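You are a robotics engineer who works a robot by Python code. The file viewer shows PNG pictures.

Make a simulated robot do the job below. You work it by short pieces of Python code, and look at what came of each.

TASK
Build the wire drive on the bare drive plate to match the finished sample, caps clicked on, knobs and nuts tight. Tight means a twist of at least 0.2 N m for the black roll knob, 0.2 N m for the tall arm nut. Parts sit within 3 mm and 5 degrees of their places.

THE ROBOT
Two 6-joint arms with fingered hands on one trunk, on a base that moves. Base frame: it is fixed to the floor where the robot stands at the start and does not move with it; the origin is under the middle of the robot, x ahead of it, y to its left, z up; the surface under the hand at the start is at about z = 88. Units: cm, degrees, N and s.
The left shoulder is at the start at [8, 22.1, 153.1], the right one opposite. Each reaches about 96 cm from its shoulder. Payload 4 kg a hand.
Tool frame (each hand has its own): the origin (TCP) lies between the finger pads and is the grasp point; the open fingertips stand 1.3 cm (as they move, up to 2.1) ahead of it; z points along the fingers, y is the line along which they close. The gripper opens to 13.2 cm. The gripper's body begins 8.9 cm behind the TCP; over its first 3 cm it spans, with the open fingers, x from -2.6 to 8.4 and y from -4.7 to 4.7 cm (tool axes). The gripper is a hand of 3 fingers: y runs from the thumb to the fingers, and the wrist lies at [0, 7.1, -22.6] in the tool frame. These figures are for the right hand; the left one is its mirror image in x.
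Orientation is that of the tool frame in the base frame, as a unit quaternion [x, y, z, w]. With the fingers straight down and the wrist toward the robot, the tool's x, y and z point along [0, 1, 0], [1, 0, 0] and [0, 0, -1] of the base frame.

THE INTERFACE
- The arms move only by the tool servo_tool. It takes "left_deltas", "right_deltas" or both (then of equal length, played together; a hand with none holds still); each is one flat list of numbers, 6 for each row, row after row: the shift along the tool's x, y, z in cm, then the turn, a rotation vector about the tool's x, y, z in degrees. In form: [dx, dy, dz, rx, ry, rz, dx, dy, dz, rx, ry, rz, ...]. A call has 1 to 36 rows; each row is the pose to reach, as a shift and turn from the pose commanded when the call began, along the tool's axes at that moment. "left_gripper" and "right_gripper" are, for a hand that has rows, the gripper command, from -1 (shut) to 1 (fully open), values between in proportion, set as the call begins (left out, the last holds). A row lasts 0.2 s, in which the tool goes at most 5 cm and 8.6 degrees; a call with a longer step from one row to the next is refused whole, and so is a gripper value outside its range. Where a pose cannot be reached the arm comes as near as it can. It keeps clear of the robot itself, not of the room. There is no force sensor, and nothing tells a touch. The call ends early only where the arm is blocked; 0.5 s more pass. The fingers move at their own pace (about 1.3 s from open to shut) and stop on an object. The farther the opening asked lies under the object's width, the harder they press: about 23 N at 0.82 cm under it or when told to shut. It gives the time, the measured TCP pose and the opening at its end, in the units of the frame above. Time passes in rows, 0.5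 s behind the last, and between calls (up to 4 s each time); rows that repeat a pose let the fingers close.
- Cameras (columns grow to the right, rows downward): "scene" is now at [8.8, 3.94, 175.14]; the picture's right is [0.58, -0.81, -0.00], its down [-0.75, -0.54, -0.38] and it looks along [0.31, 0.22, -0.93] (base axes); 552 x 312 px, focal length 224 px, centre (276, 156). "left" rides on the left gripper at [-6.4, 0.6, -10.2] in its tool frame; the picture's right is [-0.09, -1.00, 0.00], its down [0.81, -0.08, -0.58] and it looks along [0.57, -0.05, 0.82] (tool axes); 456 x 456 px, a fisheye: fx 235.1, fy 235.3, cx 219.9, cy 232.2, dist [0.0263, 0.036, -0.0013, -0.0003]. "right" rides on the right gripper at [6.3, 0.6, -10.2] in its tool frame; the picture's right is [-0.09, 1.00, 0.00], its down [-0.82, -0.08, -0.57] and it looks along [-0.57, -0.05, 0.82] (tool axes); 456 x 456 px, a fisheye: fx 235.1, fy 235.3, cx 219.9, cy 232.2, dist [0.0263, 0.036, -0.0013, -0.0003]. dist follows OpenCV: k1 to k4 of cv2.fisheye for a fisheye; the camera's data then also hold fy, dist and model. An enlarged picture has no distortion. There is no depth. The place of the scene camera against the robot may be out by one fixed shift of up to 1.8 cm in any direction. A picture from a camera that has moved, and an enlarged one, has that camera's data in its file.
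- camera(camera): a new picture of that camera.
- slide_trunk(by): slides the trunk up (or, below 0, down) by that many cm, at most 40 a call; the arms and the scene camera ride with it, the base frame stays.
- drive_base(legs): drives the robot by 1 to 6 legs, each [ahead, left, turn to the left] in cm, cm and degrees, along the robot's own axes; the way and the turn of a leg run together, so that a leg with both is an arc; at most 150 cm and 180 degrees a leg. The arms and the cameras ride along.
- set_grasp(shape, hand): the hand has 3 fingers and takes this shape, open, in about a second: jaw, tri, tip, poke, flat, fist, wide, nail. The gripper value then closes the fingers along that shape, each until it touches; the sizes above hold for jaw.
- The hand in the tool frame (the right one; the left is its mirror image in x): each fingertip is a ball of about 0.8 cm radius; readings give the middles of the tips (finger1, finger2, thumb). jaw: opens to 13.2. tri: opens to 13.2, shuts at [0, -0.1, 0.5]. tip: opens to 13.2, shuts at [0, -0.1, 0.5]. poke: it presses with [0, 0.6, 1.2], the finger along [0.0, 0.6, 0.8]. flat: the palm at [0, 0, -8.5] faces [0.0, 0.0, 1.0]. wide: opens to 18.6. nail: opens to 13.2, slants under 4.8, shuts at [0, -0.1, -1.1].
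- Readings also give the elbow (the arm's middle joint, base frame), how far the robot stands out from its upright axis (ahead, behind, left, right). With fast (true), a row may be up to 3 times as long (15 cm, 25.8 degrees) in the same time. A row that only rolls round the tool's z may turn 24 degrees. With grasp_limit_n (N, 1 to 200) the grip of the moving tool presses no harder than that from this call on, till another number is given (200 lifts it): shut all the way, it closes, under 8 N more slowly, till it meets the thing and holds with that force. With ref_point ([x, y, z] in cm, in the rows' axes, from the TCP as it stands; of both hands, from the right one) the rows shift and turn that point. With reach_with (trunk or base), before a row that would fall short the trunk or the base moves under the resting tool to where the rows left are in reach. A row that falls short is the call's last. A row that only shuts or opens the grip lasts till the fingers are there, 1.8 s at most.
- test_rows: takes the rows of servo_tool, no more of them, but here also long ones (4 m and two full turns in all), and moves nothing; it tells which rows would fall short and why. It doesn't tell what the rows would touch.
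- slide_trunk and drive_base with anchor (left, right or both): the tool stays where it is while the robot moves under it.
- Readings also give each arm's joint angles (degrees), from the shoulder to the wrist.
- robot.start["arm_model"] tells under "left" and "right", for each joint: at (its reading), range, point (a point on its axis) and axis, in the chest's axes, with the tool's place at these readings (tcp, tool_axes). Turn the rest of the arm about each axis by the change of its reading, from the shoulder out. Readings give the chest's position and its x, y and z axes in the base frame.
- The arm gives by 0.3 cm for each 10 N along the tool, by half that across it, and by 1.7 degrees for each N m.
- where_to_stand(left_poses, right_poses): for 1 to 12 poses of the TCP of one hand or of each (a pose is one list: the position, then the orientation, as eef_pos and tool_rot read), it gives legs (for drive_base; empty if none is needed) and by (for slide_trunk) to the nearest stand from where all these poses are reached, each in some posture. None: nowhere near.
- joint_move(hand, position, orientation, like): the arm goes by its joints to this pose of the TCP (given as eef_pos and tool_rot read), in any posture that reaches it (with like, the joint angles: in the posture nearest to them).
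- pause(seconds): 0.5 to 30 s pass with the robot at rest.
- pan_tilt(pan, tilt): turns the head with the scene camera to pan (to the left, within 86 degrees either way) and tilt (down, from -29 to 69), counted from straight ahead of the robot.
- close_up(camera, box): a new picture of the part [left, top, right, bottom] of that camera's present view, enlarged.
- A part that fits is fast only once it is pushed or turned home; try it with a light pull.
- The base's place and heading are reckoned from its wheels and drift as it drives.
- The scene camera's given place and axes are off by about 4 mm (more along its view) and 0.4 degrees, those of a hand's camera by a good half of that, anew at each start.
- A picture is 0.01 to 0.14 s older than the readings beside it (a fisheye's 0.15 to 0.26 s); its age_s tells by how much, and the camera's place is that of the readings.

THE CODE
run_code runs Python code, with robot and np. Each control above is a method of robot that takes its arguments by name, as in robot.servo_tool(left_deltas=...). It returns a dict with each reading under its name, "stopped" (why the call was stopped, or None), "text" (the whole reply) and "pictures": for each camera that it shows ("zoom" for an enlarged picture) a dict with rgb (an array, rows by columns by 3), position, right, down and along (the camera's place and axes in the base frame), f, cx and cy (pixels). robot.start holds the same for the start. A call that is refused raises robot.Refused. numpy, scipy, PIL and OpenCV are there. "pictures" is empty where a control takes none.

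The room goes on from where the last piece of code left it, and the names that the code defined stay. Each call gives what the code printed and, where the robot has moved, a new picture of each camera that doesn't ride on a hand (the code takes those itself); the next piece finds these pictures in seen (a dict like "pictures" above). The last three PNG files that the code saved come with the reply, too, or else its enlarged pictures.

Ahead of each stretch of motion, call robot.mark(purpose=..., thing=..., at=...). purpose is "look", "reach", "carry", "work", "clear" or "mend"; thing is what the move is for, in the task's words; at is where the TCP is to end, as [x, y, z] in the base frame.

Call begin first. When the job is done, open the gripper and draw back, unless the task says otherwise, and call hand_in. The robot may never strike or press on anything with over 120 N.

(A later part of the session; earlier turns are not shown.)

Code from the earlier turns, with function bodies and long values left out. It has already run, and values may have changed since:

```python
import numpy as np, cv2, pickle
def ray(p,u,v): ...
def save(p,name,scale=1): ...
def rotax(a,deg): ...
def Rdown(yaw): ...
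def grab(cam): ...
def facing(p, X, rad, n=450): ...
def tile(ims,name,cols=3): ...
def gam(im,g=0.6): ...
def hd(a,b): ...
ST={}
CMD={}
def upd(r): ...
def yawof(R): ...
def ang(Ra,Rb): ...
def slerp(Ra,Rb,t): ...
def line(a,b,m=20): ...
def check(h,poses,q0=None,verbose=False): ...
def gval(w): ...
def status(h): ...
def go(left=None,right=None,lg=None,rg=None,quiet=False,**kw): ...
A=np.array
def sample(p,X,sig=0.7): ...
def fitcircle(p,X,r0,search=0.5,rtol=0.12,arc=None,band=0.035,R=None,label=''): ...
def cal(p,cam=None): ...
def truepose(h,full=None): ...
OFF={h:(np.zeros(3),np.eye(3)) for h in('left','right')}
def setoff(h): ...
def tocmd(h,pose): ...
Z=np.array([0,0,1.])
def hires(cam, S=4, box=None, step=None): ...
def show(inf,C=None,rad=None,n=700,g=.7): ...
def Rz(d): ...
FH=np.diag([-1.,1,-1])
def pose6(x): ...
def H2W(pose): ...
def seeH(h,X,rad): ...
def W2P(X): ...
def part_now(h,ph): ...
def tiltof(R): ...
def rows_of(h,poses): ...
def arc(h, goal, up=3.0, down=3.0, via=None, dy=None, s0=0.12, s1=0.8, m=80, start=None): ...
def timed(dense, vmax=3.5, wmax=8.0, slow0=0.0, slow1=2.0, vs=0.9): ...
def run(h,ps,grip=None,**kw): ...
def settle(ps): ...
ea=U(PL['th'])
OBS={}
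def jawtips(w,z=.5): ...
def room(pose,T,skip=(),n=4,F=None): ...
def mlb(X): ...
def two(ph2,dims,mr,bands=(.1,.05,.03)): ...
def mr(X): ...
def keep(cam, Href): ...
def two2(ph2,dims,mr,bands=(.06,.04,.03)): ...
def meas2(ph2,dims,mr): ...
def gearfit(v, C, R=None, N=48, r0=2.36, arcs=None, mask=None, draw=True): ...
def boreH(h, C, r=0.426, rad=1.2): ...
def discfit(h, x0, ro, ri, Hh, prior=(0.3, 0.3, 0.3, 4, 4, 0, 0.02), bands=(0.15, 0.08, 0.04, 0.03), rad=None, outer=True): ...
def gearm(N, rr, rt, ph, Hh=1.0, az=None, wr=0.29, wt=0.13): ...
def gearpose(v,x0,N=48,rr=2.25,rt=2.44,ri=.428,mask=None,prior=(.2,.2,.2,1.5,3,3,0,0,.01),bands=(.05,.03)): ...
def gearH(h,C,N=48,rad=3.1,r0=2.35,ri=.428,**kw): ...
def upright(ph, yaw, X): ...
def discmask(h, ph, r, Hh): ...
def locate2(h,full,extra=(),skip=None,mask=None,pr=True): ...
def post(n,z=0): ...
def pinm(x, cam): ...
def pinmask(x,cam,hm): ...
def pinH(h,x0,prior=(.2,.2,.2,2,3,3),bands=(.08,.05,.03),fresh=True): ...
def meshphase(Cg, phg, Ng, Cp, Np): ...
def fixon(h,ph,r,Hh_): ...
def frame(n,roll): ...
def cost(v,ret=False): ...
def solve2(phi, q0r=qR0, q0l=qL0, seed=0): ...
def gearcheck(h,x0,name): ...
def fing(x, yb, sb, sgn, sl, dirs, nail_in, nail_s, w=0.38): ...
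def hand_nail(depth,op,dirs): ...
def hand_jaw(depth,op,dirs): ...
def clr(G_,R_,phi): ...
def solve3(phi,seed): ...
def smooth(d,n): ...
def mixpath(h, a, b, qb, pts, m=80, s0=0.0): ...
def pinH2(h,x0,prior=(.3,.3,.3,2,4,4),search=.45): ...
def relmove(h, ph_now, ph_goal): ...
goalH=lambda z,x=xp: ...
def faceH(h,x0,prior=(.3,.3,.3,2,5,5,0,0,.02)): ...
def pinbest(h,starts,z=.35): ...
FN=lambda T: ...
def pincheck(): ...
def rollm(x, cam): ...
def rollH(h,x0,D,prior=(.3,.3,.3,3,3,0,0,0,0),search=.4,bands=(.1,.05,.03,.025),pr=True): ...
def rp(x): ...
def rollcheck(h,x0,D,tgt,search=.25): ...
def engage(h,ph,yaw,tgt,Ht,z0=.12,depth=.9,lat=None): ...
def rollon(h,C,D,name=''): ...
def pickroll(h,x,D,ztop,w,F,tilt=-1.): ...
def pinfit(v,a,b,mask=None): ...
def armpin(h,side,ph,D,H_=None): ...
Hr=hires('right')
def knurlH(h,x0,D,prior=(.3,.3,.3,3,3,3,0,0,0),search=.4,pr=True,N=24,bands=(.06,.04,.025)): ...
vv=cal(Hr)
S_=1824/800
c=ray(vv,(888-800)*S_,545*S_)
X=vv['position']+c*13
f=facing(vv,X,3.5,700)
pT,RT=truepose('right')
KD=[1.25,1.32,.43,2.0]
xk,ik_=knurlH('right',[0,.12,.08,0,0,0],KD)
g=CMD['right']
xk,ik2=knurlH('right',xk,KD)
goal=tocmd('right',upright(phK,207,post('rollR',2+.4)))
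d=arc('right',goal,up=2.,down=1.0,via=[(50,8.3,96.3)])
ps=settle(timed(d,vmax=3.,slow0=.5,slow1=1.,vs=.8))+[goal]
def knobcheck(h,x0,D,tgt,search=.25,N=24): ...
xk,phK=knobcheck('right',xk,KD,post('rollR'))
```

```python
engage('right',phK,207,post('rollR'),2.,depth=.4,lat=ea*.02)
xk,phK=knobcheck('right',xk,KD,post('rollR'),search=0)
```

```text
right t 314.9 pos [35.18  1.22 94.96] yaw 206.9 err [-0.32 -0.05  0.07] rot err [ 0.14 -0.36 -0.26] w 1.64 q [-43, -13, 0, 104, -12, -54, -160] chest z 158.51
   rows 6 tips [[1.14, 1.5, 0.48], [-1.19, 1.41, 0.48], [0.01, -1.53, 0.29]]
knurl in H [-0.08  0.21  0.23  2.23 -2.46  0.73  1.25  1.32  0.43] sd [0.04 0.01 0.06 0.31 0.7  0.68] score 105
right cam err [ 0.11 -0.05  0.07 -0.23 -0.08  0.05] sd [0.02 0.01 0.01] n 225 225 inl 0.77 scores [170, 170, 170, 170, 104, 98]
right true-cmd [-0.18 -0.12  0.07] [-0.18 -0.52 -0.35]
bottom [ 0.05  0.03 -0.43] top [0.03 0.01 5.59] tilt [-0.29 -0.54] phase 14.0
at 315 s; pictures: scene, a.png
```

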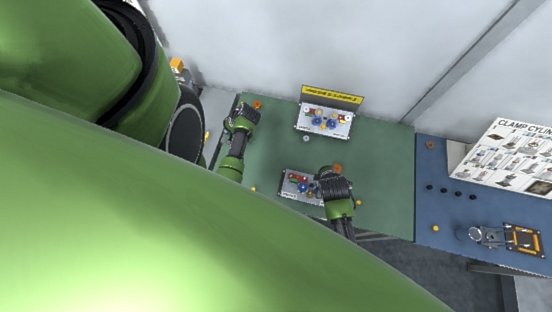

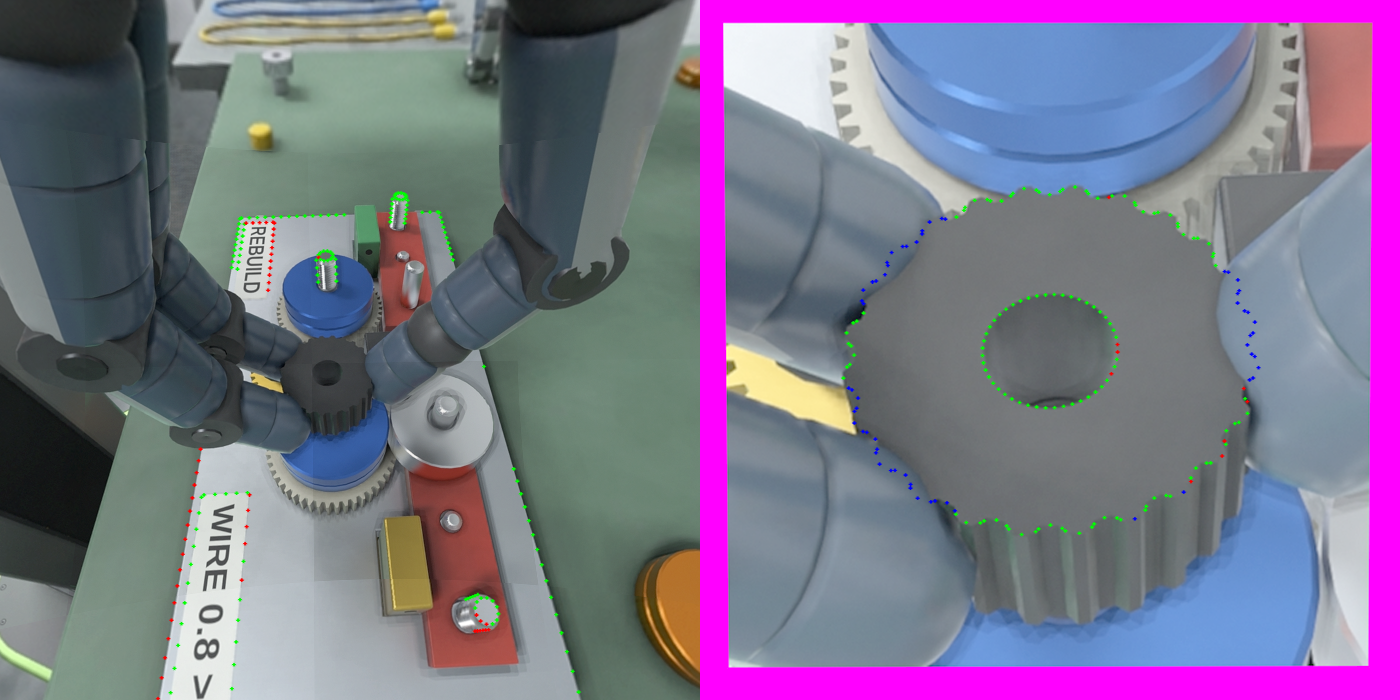

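```python
import inspect
import glob,os,re
fs=sorted(glob.glob('/workdir/runs/start0/lib*.py'),key=os.path.getmtime)
print([(os.path.basename(f),os.path.getsize(f)) for f in fs])
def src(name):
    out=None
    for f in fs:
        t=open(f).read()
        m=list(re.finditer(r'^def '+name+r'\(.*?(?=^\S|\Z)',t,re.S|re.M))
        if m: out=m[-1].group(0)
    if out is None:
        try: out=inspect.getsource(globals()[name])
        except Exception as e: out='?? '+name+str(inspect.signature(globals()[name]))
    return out
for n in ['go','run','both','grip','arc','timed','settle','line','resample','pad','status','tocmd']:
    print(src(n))
```

```text
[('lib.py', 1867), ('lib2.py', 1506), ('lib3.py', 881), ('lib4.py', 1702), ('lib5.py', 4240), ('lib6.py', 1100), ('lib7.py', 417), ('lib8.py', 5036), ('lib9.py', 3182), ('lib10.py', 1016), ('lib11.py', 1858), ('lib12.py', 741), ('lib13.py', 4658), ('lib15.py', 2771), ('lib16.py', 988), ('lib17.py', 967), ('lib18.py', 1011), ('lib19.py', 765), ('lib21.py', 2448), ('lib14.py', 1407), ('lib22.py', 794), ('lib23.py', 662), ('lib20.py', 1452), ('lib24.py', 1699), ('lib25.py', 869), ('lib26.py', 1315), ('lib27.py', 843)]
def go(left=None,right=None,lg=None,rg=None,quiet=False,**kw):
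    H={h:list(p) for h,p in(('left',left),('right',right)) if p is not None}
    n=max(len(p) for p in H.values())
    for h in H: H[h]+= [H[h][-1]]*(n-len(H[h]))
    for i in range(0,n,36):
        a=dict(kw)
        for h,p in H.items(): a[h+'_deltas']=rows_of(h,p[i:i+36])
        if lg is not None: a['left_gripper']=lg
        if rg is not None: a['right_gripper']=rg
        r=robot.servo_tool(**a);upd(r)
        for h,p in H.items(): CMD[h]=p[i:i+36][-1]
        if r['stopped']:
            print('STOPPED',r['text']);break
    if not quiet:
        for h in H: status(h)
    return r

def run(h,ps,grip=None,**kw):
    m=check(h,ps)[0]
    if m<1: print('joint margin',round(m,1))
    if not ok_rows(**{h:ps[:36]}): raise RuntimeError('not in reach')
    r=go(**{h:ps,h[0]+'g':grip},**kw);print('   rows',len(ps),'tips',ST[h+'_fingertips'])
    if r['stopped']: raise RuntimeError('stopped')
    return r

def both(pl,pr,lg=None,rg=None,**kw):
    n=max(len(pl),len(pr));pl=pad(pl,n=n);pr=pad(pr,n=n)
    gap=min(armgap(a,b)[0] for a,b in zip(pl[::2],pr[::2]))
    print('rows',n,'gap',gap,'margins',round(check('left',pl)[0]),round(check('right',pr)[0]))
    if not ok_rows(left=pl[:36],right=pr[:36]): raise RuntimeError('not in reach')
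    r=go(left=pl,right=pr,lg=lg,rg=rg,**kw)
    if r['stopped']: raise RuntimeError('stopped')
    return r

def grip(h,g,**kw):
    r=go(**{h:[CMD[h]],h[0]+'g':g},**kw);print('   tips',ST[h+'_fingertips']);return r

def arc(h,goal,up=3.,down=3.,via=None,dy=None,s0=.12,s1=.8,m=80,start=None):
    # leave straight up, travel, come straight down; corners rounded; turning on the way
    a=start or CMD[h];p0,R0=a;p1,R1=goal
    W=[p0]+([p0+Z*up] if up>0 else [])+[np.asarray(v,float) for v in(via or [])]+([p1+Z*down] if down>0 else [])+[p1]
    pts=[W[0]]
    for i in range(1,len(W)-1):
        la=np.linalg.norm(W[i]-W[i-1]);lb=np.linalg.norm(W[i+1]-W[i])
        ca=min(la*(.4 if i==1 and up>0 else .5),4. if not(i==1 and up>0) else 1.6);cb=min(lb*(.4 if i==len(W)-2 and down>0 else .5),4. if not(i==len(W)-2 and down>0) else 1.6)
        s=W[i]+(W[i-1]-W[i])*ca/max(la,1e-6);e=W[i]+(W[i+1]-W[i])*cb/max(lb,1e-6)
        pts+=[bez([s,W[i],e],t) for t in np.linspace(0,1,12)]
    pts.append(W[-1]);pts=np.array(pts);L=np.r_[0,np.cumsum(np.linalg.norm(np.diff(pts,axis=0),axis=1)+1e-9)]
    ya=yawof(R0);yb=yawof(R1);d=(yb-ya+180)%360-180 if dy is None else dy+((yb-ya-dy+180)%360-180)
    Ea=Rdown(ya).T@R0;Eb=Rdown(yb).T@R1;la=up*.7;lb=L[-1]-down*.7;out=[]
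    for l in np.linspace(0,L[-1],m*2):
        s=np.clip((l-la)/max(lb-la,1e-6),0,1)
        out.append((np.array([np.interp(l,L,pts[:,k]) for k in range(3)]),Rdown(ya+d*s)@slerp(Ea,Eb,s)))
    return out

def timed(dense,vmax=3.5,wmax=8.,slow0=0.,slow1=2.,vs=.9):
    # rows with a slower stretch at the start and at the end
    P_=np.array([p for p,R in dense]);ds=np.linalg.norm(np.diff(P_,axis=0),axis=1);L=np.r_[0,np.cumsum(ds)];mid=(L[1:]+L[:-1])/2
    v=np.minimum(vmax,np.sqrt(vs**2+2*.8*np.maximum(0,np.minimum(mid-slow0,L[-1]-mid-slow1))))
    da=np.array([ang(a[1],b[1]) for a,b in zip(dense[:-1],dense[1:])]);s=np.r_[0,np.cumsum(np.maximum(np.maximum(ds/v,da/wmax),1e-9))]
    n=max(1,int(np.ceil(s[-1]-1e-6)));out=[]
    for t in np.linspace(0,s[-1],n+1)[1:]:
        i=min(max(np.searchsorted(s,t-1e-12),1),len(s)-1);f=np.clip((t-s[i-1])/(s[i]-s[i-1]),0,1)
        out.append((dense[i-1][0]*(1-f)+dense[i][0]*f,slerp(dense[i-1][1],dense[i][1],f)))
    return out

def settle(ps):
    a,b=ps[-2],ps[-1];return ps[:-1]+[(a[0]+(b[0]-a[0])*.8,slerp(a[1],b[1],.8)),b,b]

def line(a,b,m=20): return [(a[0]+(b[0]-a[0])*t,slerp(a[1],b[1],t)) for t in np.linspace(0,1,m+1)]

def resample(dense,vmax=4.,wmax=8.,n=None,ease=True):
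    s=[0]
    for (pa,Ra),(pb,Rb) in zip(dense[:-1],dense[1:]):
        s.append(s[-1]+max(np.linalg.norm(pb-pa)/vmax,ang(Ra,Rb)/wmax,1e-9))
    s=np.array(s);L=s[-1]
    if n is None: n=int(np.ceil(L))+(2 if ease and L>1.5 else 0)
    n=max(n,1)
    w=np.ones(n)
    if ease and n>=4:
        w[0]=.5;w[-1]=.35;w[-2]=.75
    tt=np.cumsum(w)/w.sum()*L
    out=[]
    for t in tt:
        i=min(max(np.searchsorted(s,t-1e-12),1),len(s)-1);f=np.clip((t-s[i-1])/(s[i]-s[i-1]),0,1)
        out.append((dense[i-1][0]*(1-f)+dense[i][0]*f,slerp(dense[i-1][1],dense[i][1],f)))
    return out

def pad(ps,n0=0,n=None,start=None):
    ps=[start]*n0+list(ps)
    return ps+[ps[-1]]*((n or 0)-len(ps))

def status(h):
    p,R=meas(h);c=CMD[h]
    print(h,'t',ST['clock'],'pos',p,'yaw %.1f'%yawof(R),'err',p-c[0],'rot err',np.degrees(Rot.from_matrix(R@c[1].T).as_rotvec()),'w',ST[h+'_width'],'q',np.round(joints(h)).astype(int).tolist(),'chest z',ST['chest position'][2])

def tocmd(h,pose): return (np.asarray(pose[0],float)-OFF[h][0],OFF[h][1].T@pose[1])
at 315 s; pictures: none, as the robot has not moved
```

```python
print(CMD['right'][0],yawof(CMD['right'][1]),xk, OFF['right'][0])
robot.mark(purpose="carry",thing="black roll knob",at=list(map(float,CMD['right'][0]-Z*.6)))
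p,R=CMD['right']
run('right',[(p-Z*.25,R),(p-Z*.5,R),(p-Z*.6,R),(p-Z*.6,R)])
grab('right');xk,phK=knobcheck('right',xk,KD,post('rollR'),search=0)
```

```text
[35.5   1.27 94.89] 207.1801418122335 [-0.08  0.21  0.23  2.23 -2.46  0.73  1.25  1.32  0.43] [-0.18 -0.12  0.07]
right t 316.4 pos [35.4   1.1  94.36] yaw 206.9 err [-0.1  -0.17  0.07] rot err [-0.02 -0.39 -0.25] w 1.66 q [-43, -13, 0, 102, -12, -54, -160] chest z 158.51
   rows 4 tips [[1.14, 1.5, 0.48], [-1.19, 1.41, 0.48], [0.01, -1.53, 0.29]]
knurl in H [-0.07  0.21  0.21  1.84 -2.1   0.36  1.25  1.32  0.43] sd [0.04 0.01 0.06 0.32 0.72 0.69] score 108
right cam err [ 0.17 -0.2  -0.09 -0.2  -0.1   0.12] sd [0.02 0.01 0.01] n 227 225 inl 0.75 scores [164, 164, 99, 92, 90, 89]
right true-cmd [-0.18 -0.17  0.08] [-0.25 -0.49 -0.36]
bottom [ 0.07  0.   -1.03] top [0.07 0.   4.99] tilt [-0.2  -0.02] phase 13.6
at 316 s; pictures: scene, a.png
```

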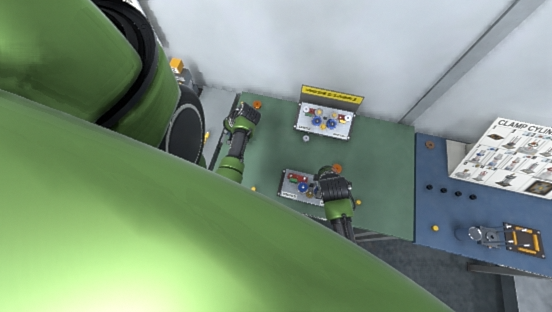

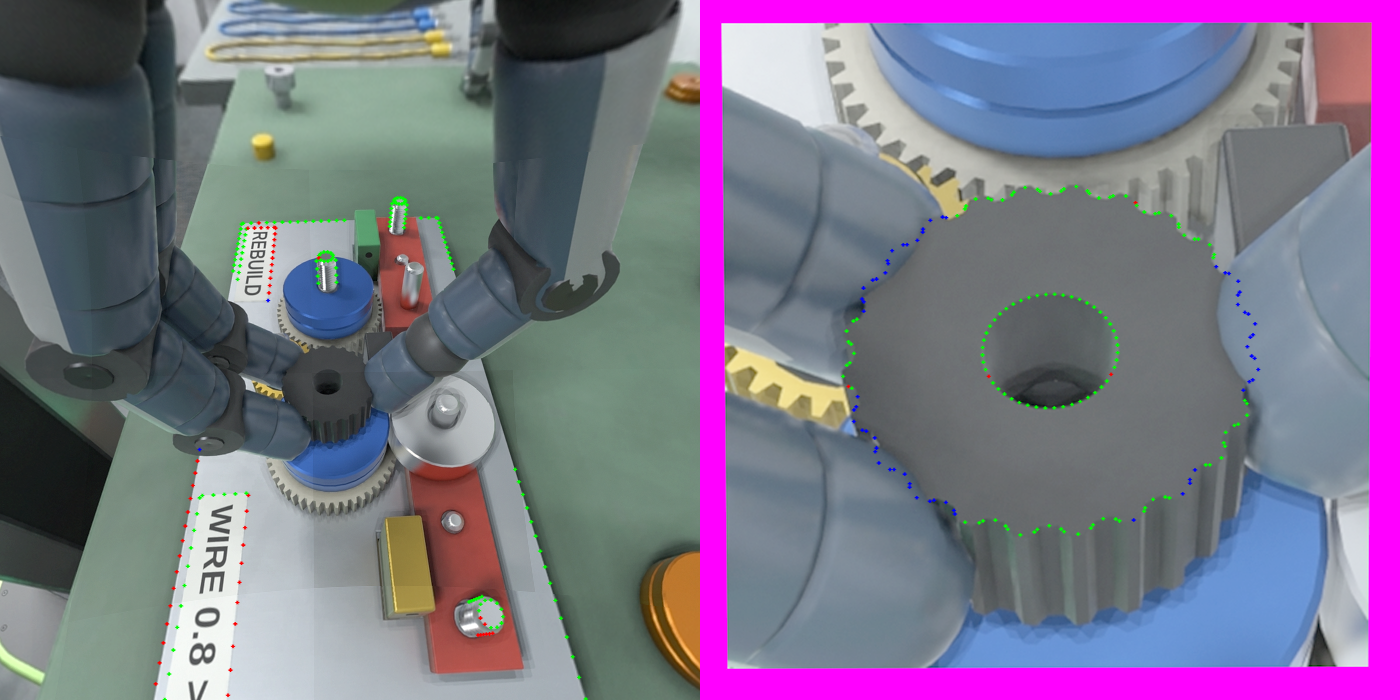

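```python
p,R=CMD['right']
robot.mark(purpose="carry",thing="black roll knob",at=list(map(float,p-Z*.35)))
run('right',[(p-Z*.2,R),(p-Z*.35,R),(p-Z*.35,R)])
grab('right');xk,phK=knobcheck('right',xk,KD,post('rollR'),search=0)
```

```text
right t 317.1 pos [35.22  1.14 94.37] yaw 206.9 err [-0.28 -0.13  0.43] rot err [-0.02 -0.39 -0.25] w 1.68 q [-43, -13, 0, 102, -12, -53, -160] chest z 158.64
   rows 3 tips [[1.14, 1.5, 0.48], [-1.19, 1.41, 0.48], [0.01, -1.53, 0.29]]
knurl in H [-0.06  0.23  0.25  1.97 -1.79  0.1   1.25  1.32  0.43] sd [0.03 0.01 0.05 0.3  0.67 0.62] score 111
right cam err [ 0.07 -0.12 -0.02 -0.21 -0.01 -0.04] sd [0.02 0.01 0.01] n 229 226 inl 0.78 scores [171, 171, 170, 105, 92, 91]
right true-cmd [-0.16 -0.16  0.36] [-0.2  -0.54 -0.33]
bottom [ 0.05 -0.01 -1.07] top [0.05 0.   4.95] tilt [-0.04  0.33] phase 13.8
at 317 s; pictures: scene, a.png
```

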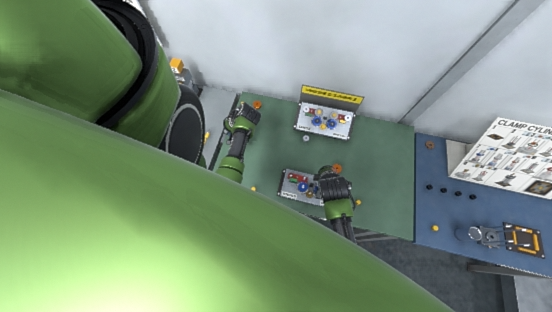

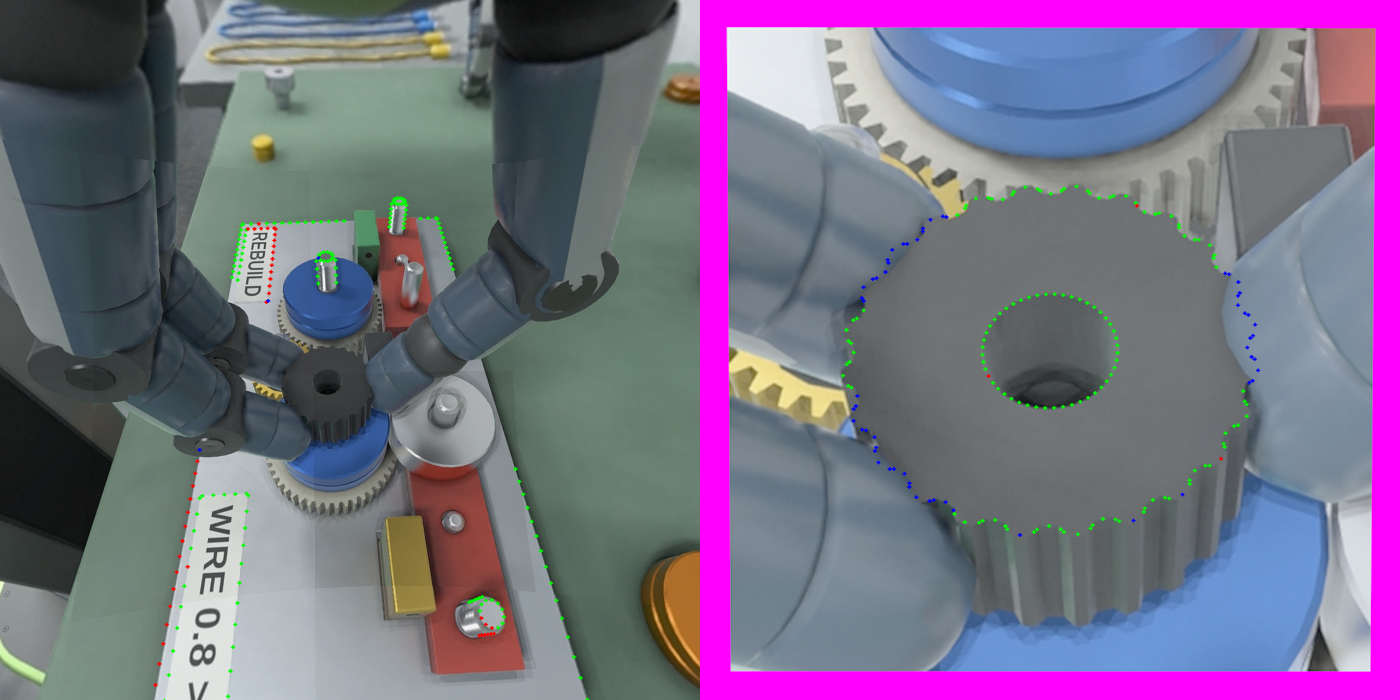

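```python
def twistp(start,c,dyaw,dz,n=None):
    p,R=start;n=n or int(np.ceil(abs(dyaw)/7.2))+1;c=A([c[0],c[1],p[2]])
    s=(1-np.cos(np.linspace(0,np.pi,n+1)[1:]))/2*.3+np.linspace(0,1,n+1)[1:]*.7
    return [(c+Rz(dyaw*t)@(p-c)+Z*dz*t,Rz(dyaw*t)@R) for t in s]
p,R=H2W(CMD['right']);cK=p+R@phK[0];print(cK,post('rollR'),post('rollR')-cK)
ps=twistp(CMD['right'],cK,-98,-.03)
print(len(ps),check('right',ps)[0],max(ang(a[1],b[1]) for a,b in zip(ps[:-1],ps[1:])))
print(robot.test_rows(right_deltas=rows_of('right',ps))['text'])
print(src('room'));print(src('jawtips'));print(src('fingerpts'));print(OBS.keys())
```

```text
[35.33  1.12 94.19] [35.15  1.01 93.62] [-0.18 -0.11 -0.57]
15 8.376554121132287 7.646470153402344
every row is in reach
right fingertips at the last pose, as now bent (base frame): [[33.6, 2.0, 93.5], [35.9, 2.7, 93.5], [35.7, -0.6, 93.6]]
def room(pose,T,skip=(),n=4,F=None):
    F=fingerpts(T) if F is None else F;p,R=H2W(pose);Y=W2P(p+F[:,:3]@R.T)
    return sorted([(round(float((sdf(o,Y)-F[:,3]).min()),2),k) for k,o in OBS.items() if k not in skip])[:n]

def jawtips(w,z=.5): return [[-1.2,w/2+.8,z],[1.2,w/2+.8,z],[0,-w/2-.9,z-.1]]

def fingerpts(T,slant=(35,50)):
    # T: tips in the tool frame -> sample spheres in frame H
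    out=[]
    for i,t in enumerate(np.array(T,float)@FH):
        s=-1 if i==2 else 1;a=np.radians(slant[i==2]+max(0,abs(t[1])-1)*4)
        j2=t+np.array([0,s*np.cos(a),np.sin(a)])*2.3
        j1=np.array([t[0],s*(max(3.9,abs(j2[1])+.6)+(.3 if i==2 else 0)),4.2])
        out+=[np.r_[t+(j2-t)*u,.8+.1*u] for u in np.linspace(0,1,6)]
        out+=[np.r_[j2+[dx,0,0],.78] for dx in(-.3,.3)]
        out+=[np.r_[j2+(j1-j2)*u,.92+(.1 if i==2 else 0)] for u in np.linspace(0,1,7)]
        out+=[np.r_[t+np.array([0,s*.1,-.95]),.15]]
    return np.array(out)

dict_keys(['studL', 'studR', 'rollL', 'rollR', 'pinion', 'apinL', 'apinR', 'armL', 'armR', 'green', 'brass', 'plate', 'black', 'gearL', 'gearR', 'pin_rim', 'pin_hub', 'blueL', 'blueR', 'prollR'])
at 317 s; pictures: scene
```

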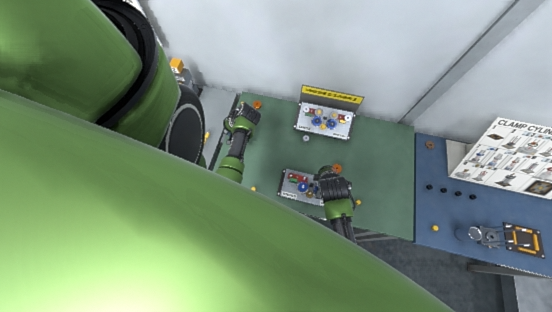

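```python
T=ST['right_fingertips']
print([room((p+OFF['right'][0],R),T,n=2) for p,R in ps[::3]])
robot.mark(purpose="work",thing="black roll knob",at=list(map(float,ps[-1][0])))
run('right',ps+[ps[-1]])
grab('right');xk,phK=knobcheck('right',xk,KD,post('rollR'),search=0)
```

```text
[[(0.54, 'rollR'), (0.75, 'blueR')], [(0.53, 'rollR'), (0.75, 'blueR')], [(0.51, 'rollR'), (0.74, 'blueR')], [(0.49, 'rollR'), (0.73, 'blueR')], [(0.47, 'rollR'), (0.73, 'blueR')]]
right t 320.6 pos [35.19  0.84 94.28] yaw 109.7 err [-0.27 -0.09  0.37] rot err [-0.01 -0.16  0.53] w 1.71 q [-49, 0, 0, 90, -34, -107, -65] chest z 158.63
   rows 16 tips [[1.14, 1.5, 0.48], [-1.19, 1.41, 0.48], [0.0, -1.6, 0.31]]
knurl in H [-0.09  0.16  0.34  3.1  -2.28  0.85  1.25  1.32  0.43] sd [0.03 0.01 0.06 0.29 0.65 0.62] score 115
right cam err [ 0.02 -0.11 -0.15 -0.05  0.04  0.8 ] sd [0.02 0.01 0.01] n 220 218 inl 0.81 scores [174, 174, 174, 174, 123, 110]
right true-cmd [-0.24 -0.07  0.28] [-0.08 -0.15  0.97]
bottom [ 0.01 -0.08 -1.09] top [ 0.01 -0.08  4.93] tilt [0.04 0.13] phase 8.3
at 321 s; pictures: scene, a.png
```

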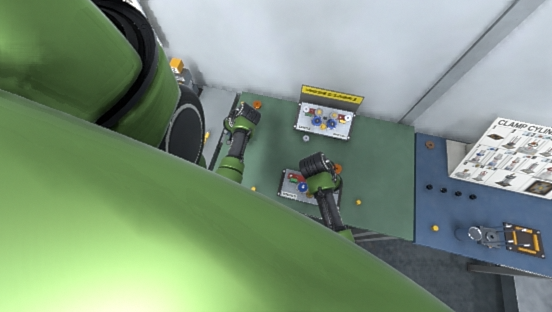

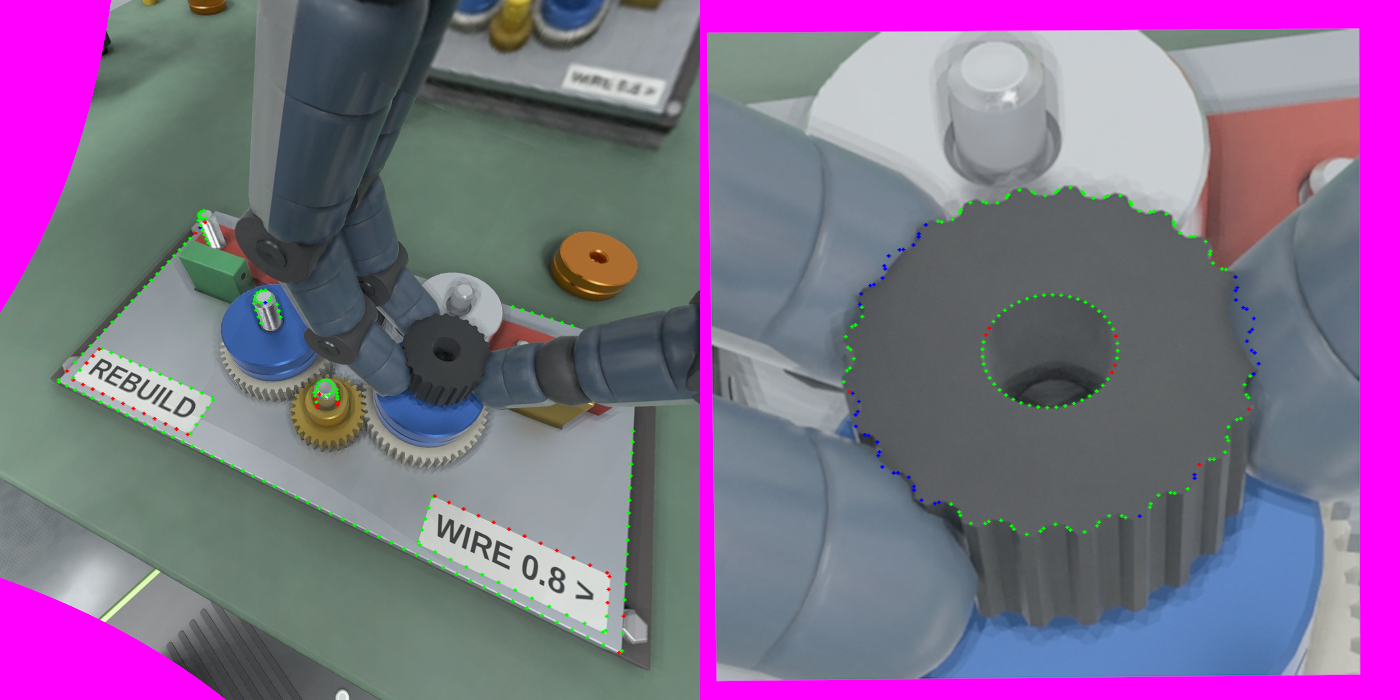

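```python
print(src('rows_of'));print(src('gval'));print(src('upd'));print(FH);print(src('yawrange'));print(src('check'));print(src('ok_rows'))
for j in robot.start['arm_model']['right']['joints'] if 'joints' in robot.start['arm_model']['right'] else [robot.start['arm_model']['right']]: print(j)
try:
    print(robot.test_rows(right_deltas=[0,0,0,0,0,-14,0,0,0,0,0,-28],ref_point=[.1,.2,0])['text'])
except Exception as e: print('ERR',e)
```

```text
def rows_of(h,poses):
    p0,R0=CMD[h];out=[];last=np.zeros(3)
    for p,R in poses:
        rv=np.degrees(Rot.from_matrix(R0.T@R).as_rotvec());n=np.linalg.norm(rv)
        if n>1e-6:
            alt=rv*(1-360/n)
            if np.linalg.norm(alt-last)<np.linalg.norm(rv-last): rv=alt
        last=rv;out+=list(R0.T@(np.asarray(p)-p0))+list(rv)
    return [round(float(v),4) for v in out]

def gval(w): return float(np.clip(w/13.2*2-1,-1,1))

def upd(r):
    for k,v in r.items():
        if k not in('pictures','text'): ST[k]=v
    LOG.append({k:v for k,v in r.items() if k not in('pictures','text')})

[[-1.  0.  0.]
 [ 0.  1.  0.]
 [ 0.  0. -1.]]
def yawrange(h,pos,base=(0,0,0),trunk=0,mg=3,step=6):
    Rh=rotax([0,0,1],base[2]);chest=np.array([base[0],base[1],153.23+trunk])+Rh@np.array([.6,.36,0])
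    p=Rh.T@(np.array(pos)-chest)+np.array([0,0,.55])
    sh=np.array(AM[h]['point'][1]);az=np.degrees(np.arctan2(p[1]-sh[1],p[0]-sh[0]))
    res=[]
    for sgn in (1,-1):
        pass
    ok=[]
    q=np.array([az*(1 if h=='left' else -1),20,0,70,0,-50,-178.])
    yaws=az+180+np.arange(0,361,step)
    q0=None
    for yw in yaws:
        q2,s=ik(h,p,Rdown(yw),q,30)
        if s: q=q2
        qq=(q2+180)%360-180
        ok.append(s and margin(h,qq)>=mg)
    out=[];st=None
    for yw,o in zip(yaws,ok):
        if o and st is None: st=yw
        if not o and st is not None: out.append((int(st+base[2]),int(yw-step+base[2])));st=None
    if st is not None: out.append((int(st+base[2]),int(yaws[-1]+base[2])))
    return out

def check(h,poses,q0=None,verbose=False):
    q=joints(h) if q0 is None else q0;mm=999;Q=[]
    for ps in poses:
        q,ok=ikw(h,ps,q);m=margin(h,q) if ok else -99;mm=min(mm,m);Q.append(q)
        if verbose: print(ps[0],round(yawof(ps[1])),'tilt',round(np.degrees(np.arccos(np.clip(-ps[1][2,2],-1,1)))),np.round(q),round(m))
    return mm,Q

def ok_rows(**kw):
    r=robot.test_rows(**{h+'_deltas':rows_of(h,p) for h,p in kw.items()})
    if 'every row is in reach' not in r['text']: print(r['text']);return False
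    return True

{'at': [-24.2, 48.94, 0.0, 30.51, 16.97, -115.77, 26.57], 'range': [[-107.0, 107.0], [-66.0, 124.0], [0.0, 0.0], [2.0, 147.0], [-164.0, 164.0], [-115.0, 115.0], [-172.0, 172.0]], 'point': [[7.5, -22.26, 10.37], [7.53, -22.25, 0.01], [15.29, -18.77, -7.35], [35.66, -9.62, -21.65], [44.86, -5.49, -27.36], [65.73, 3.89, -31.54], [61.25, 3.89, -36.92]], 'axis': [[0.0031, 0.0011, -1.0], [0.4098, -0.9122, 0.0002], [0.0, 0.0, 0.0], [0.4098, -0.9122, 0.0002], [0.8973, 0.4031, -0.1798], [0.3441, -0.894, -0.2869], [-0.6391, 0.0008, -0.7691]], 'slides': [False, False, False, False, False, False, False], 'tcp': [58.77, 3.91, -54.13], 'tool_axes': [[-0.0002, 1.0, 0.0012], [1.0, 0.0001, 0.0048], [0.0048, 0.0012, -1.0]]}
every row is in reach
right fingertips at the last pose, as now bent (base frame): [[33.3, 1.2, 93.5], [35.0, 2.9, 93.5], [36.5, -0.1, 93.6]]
at 321 s; pictures: scene
```

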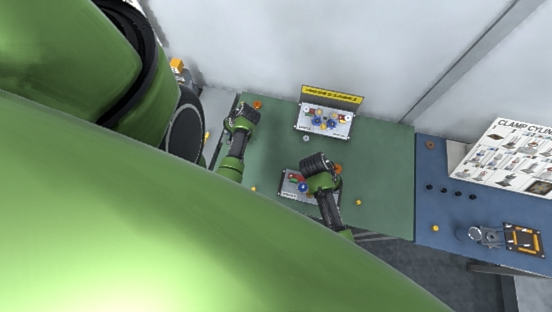

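```python
def axispose(h,C,yaw,ztcp,off,kH=(0.,.2)):
    # upright tool with the vertical axis through C at kH (frame H); off = true-cmd
    R=Rdown(yaw);p=A([C[0],C[1],ztcp])-(R@FH)@A([kH[0],kH[1],0]);return (p-A(off),R)
def swing(h,C,y0,y1,z0,z1,off,kH=(0.,.2),n=None,start=None,rate=8.2):
    n=n or int(np.ceil(abs(y1-y0)/rate));a=axispose(h,C,y0,z0,off,kH);s=start or CMD[h]
    e=a[1].T@(s[0]-a[0]);E=a[1].T@s[1];out=[]
    for t in np.linspace(0,1,n+1)[1:]:
        p,R=axispose(h,C,y0+(y1-y0)*t,z0+(z1-z0)*t,off,kH);u=max(0,1-t*1.5)
        out.append((p+R@e*u,R@slerp(np.eye(3),E,u)))
    return out
oR=A([-.2,-.11,.08]);CK=post('rollR')
y0=yawof(CMD['right'][1]);print(y0)
ps=swing('right',CK,y0,208,94.35,94.35,oR,rate=7.8)
print(max(ang(a[1],b[1]) for a,b in zip([CMD['right']]+ps[:-1],ps)),check('right',ps)[0])
print([room((p+oR,R),jawtips(3.),n=2) for p,R in ps[::3]])
robot.mark(purpose="work",thing="black roll knob",at=list(map(float,ps[-1][0])))
run('right',[CMD['right']]+ps+[ps[-1]],gval(3.0))
grab('right');xk,phK=knobcheck('right',[0,.2,.15,0,0,0],KD,post('rollR'),search=.2)
```

```text
109.18014181223351
7.6088539306171725 10.88841088407952
[[(0.68, 'blueR'), (0.73, 'pinion')], [(0.75, 'blueR'), (1.0, 'brass')], [(0.82, 'blueR'), (0.89, 'pinion')], [(0.74, 'apinR'), (0.83, 'prollR')], [(0.56, 'apinR'), (0.83, 'prollR')]]
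right t 324.8 pos [35.39  1.21 94.29] yaw 208.2 err [-0.13 -0.    0.02] rot err [-0.08 -0.35  0.15] w 3.08 q [-44, -14, 0, 103, -13, -51, -160] chest z 158.4
   rows 15 tips [[1.28, 2.3, 0.53], [-1.17, 2.32, 0.49], [-0.09, -2.42, 0.39]]
knurl in H [-0.12  0.34  0.39  9.82  0.64  0.01  1.25  1.32  0.43] sd [0.02 0.   0.04 0.27 0.52 0.5 ] score 156
right cam err [-0.15 -0.06 -0.21 -0.08 -0.1  -0.3 ] sd [0.02 0.01 0.01] n 248 246 inl 0.76 scores [181, 180, 180, 123, 108, 99]
right true-cmd [-0.09 -0.01 -0.1 ] [-0.24 -0.42 -0.26]
bottom [ 0.09  0.   -1.06] top [0.08 0.01 4.96] tilt [-0.55  0.14] phase 7.6
at 325 s; pictures: scene, a.png
```

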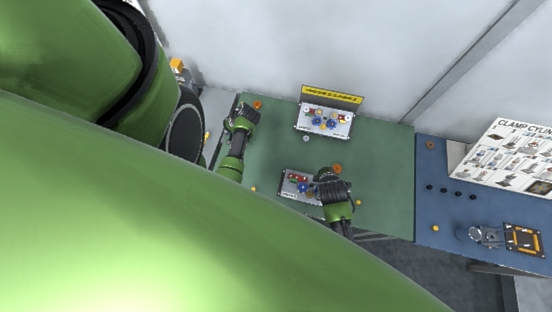

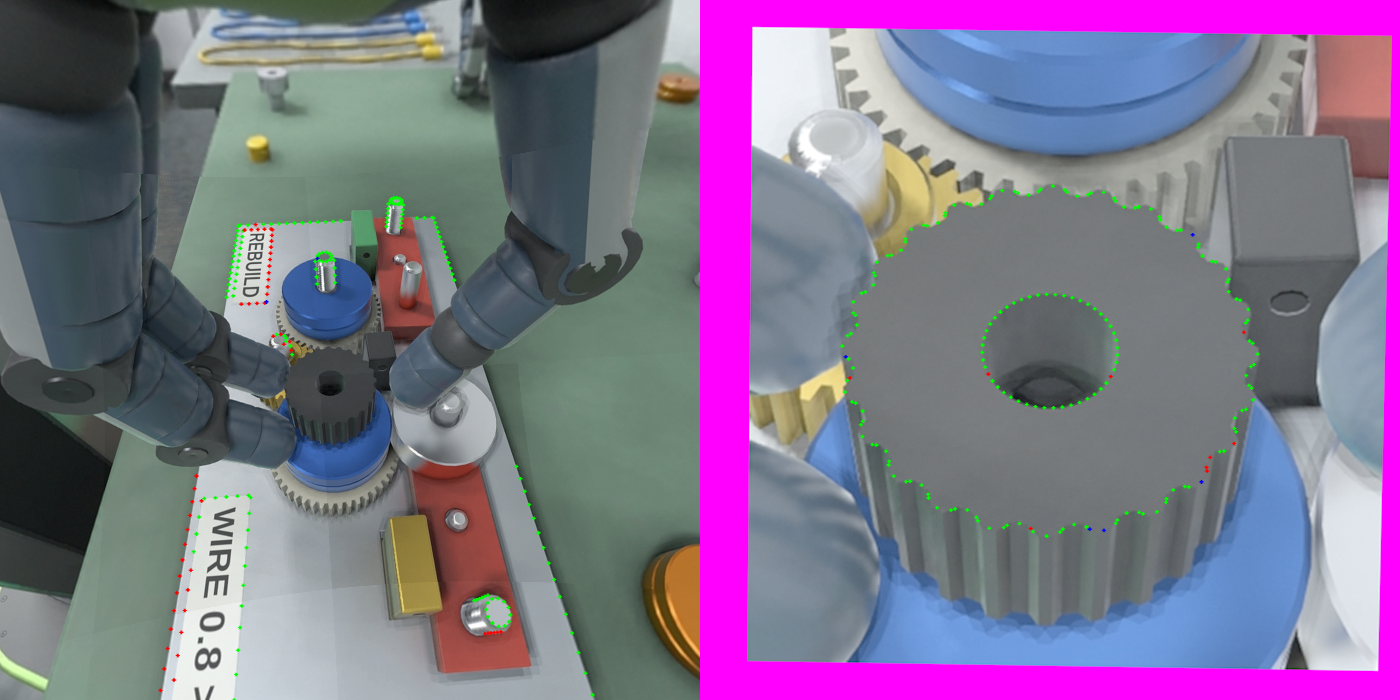

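```python
IMG={}
IMG['kA1']=seeH('right',xk[:3],.8)
def roll(h,dyaw,g,ref=(0.,.2),rate=13.,hold0=1,**kw):
    # pure roll of the upright tool about the axis through ref (tool x,y)
    n=int(np.ceil(abs(dyaw)/rate))+1;w=np.ones(n);w[0]=w[-1]=.5;s=np.cumsum(w)/w.sum()
    rows=[0.]*6*hold0+[v for t in s for v in(0,0,0,0,0,round(-dyaw*t,3))]
    p,R=CMD[h];c=p+R@A([ref[0],ref[1],0]);R1=R@rotax([0,0,1],-dyaw)
    r=robot.servo_tool(**{h+'_deltas':rows,h+'_gripper':g},ref_point=[float(ref[0]),float(ref[1]),0.],**kw);upd(r)
    CMD[h]=(c-R1@A([ref[0],ref[1],0]),R1)
    if r['stopped']: print('STOPPED',r['text']);raise RuntimeError('stopped')
    status(h);return r
print(rotax([0,0,1],90), CMD['right'][1][:,2])
p,R=CMD['right'];print('ref', R.T@(CK-A([-.15,-.06,0])-p))
robot.mark(purpose="work",thing="black roll knob",at=list(map(float,p)))
try:
    roll('right',-99,-1,ref=(.04,.25),hold0=2,grasp_limit_n=16)
except robot.Refused as e: print('REFUSED',e)
print(ST['right_fingertips'])
grab('right');xk,phK=knobcheck('right',[-.1,.2,.25,0,0,0],KD,post('rollR'),search=.15)
```

```text
[[ 0. -1.  0.]
 [ 1.  0.  0.]
 [ 0.  0.  1.]] [ 0.  0. -1.]
ref [0.02 0.27 0.65]
right t 328.5 pos [35.23  0.75 94.25] yaw 109.0 err [-0.21 -0.08 -0.02] rot err [-0.21 -0.15  0.  ] w 1.88 q [-50, 1, 0, 88, -36, -109, -65] chest z 158.49
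[[1.23, 1.88, 0.42], [-1.22, 1.64, 0.51], [0.08, -1.47, 0.32]]
knurl in H [-0.08  0.34  0.36  8.25  0.35  0.35  1.25  1.32  0.43] sd [0.03 0.   0.05 0.27 0.58 0.56] score 132
right cam err [ 0.05 -0.29 -0.05 -0.06  0.04  1.08] sd [0.02 0.02 0.01] n 214 212 inl 0.80 scores [168, 168, 78, 78, 66, 66]
right true-cmd [-0.19 -0.16 -0.1 ] [-0.21 -0.11  1.05]
bottom [-0.   -0.1  -1.09] top [ 0.   -0.09  4.93] tilt [0.01 0.34] phase 13.3
at 329 s; pictures: scene, a.png
```

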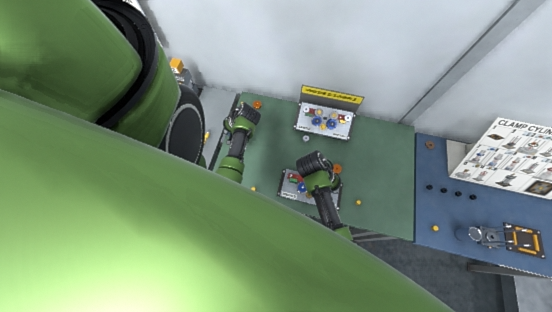

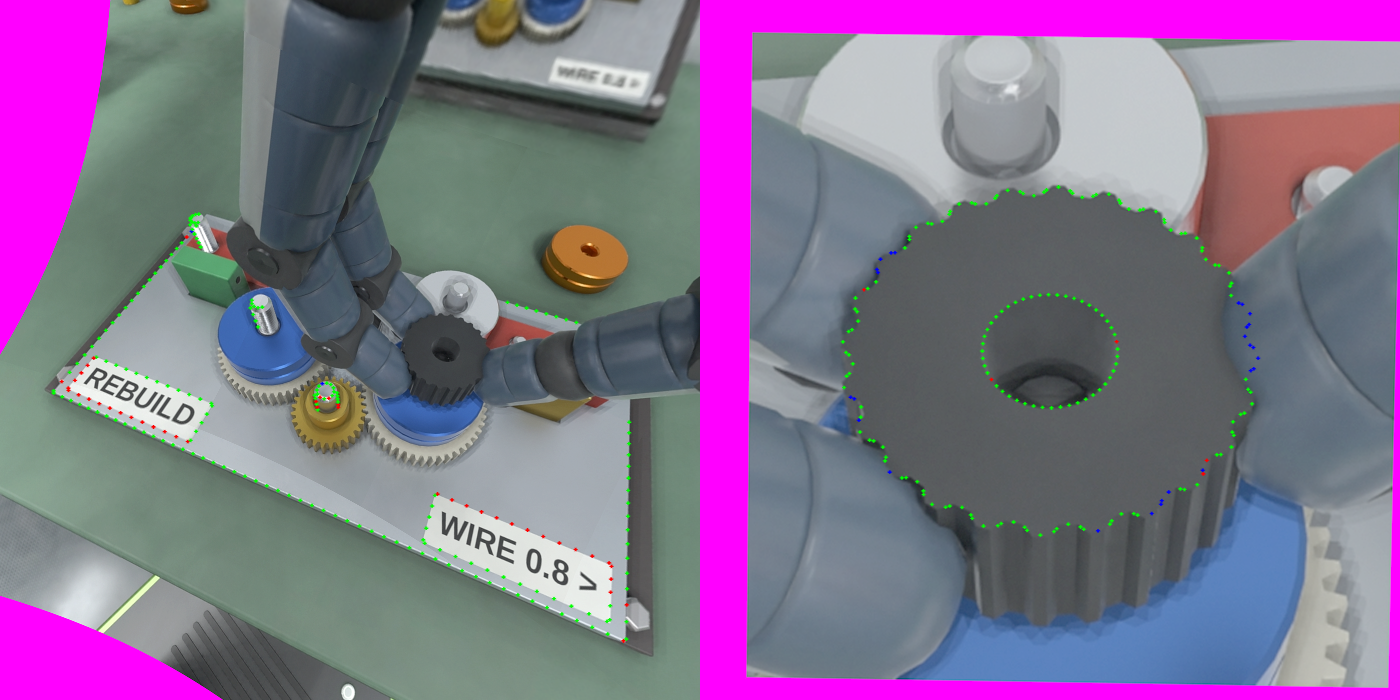

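```python
IMG['kA2']=seeH('right',xk[:3],.8)
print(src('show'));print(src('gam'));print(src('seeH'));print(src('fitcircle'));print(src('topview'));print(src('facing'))
from PIL import Image
def nrm(v):
    a=v['rgb'].astype(float).mean(2);lo,hi=np.percentile(a,[.5,99.5]);return np.uint8(np.clip((a-lo)/(hi-lo),0,1)**.7*255)
ims=[np.array(Image.fromarray(nrm(IMG[k])).resize((700,700),Image.BICUBIC)) for k in('kA1','kA2')]
Image.fromarray(np.hstack(ims)).save('a.png')
```

```text
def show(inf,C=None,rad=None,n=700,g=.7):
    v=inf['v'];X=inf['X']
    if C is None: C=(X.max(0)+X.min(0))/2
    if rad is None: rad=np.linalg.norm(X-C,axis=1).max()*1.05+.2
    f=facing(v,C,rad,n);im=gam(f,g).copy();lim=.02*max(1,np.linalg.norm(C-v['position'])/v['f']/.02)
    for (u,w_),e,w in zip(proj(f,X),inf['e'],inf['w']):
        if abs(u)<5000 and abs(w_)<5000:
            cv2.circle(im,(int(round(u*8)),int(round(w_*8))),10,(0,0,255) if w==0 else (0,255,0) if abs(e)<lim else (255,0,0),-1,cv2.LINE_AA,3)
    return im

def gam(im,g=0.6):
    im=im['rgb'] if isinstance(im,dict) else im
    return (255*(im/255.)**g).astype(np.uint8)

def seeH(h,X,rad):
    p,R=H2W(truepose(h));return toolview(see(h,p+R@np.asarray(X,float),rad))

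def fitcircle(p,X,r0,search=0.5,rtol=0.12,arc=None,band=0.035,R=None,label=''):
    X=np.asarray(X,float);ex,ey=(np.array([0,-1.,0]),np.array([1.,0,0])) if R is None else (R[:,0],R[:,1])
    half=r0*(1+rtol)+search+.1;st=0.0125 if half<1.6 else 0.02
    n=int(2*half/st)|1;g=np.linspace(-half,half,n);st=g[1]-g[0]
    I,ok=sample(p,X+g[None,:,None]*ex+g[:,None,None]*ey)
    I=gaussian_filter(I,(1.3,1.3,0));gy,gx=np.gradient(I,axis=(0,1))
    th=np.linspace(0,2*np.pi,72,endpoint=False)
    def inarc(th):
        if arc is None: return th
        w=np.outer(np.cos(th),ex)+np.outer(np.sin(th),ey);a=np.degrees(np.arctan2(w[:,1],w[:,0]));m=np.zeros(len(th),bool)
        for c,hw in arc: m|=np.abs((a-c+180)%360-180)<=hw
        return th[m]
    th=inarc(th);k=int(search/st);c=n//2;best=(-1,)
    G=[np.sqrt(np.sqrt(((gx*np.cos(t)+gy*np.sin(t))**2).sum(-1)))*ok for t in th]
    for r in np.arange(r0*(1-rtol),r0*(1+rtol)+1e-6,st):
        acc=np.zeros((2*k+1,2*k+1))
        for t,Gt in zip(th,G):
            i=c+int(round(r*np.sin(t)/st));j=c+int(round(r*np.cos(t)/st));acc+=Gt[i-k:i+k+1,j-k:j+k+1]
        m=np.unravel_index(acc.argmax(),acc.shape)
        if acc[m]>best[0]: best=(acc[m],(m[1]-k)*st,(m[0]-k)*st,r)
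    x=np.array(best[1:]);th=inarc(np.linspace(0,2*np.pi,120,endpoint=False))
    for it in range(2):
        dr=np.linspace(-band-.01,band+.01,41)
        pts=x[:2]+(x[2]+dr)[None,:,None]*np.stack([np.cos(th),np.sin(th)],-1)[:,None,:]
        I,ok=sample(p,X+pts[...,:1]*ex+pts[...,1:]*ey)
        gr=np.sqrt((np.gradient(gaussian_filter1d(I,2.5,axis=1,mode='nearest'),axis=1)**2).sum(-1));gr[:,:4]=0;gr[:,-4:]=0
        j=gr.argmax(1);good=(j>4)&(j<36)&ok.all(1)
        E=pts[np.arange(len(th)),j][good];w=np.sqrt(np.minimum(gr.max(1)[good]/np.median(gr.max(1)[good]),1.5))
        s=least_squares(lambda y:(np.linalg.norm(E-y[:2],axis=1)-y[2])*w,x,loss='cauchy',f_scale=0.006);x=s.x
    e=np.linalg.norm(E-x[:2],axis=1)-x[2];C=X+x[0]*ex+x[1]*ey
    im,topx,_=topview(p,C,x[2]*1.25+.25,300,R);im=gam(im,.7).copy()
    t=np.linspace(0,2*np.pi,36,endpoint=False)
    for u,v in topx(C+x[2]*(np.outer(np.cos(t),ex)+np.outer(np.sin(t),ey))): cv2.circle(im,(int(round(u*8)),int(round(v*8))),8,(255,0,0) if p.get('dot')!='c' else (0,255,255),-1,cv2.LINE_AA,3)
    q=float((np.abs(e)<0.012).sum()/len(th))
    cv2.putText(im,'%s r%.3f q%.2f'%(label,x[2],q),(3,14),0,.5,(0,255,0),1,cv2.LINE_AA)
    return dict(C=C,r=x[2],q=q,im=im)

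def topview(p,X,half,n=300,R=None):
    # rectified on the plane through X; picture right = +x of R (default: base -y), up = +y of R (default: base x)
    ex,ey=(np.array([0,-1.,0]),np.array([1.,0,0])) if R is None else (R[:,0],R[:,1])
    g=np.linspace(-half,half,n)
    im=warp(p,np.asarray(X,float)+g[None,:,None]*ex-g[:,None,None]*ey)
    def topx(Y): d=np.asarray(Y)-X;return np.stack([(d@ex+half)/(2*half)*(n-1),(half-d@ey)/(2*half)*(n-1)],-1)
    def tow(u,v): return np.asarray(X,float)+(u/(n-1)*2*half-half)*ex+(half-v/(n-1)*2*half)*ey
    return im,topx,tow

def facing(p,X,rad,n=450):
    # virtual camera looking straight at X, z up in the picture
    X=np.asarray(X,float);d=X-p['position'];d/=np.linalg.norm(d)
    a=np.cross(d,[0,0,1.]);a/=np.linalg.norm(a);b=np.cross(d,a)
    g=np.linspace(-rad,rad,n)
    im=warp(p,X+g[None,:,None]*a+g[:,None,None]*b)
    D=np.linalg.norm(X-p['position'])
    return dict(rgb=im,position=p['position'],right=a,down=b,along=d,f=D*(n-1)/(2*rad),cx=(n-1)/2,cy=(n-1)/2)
at 329 s; pictures: a.png
```

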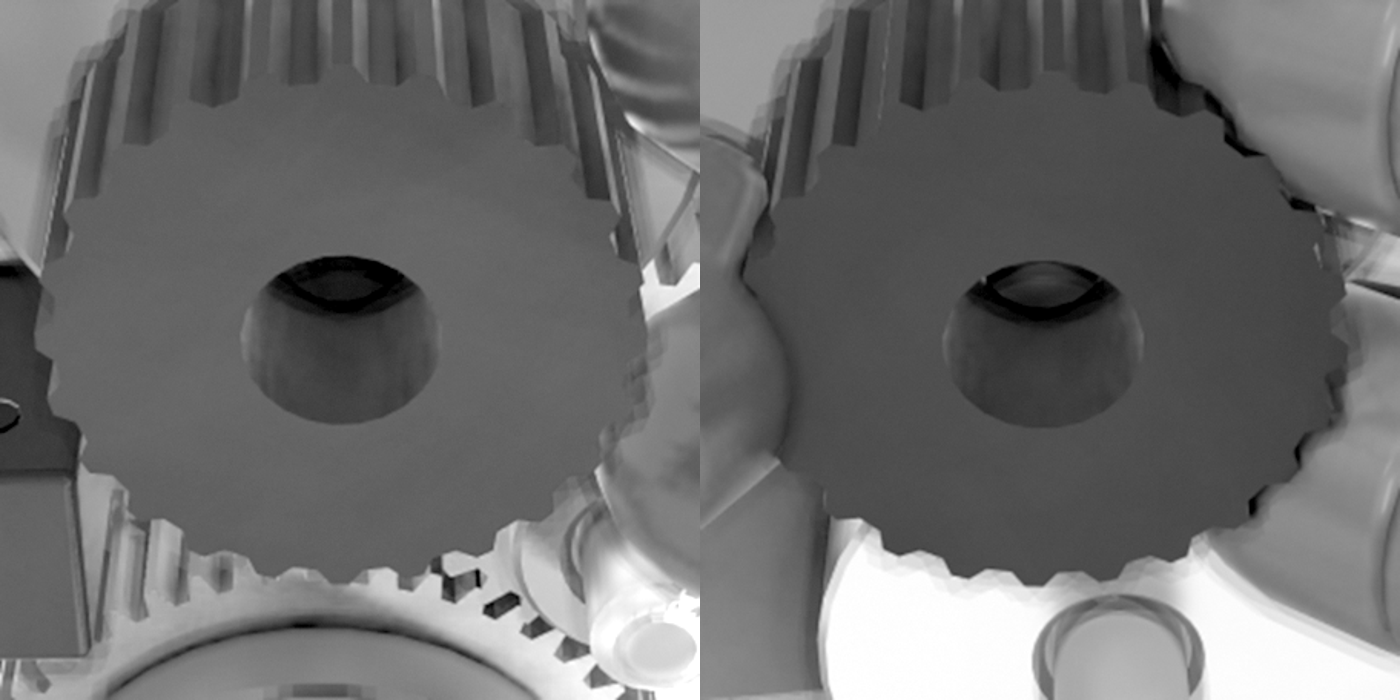

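```python
def boreprof(v,x,r=.43,dmax=1.5,plot=None):
    # brightness along the far wall of the bore, by depth below the top face
    p,R=pose6(x[:6]);c=fitcircle(v,p,r,.08,.05,R=R);p=c['C'];u=R.T@(p-v['position']);a0=np.arctan2(u[1],u[0])
    d=np.arange(0,dmax,.005);I=[]
    for da in np.radians(np.linspace(-14,14,9)):
        X=p+(R@A([r*np.cos(a0+da),r*np.sin(a0+da),0]))-d[:,None]*R[:,2];I.append(sample(v,X[None])[0][0].mean(-1))
    return d,np.mean(I,0),c['r']
import matplotlib;matplotlib.use('Agg');import matplotlib.pyplot as plt
BP={}
BP['1']=boreprof(IMG['kA1'],[-.12,.34,.39,0,.64,0.01]);BP['2']=boreprof(IMG['kA2'],xk)
def plotbp(keys):
    plt.figure(figsize=(11,5))
    for k in keys: d,I,r=BP[k];plt.plot(d,I/I[20:60].mean(),label='%s r%.3f'%(k,r))
    plt.legend();plt.grid();plt.xticks(np.arange(0,1.5,.1));plt.savefig('b.png');plt.close()
plotbp(['1','2'])
```

```text
Traceback (most recent call last):
  File "code264", line 8, in <module>
    import matplotlib;matplotlib.use('Agg');import matplotlib.pyplot as plt
    ^^^^^^^^^^^^^^^^^
ModuleNotFoundError: No module named 'matplotlib'
at 329 s; pictures: none, as the robot has not moved
```

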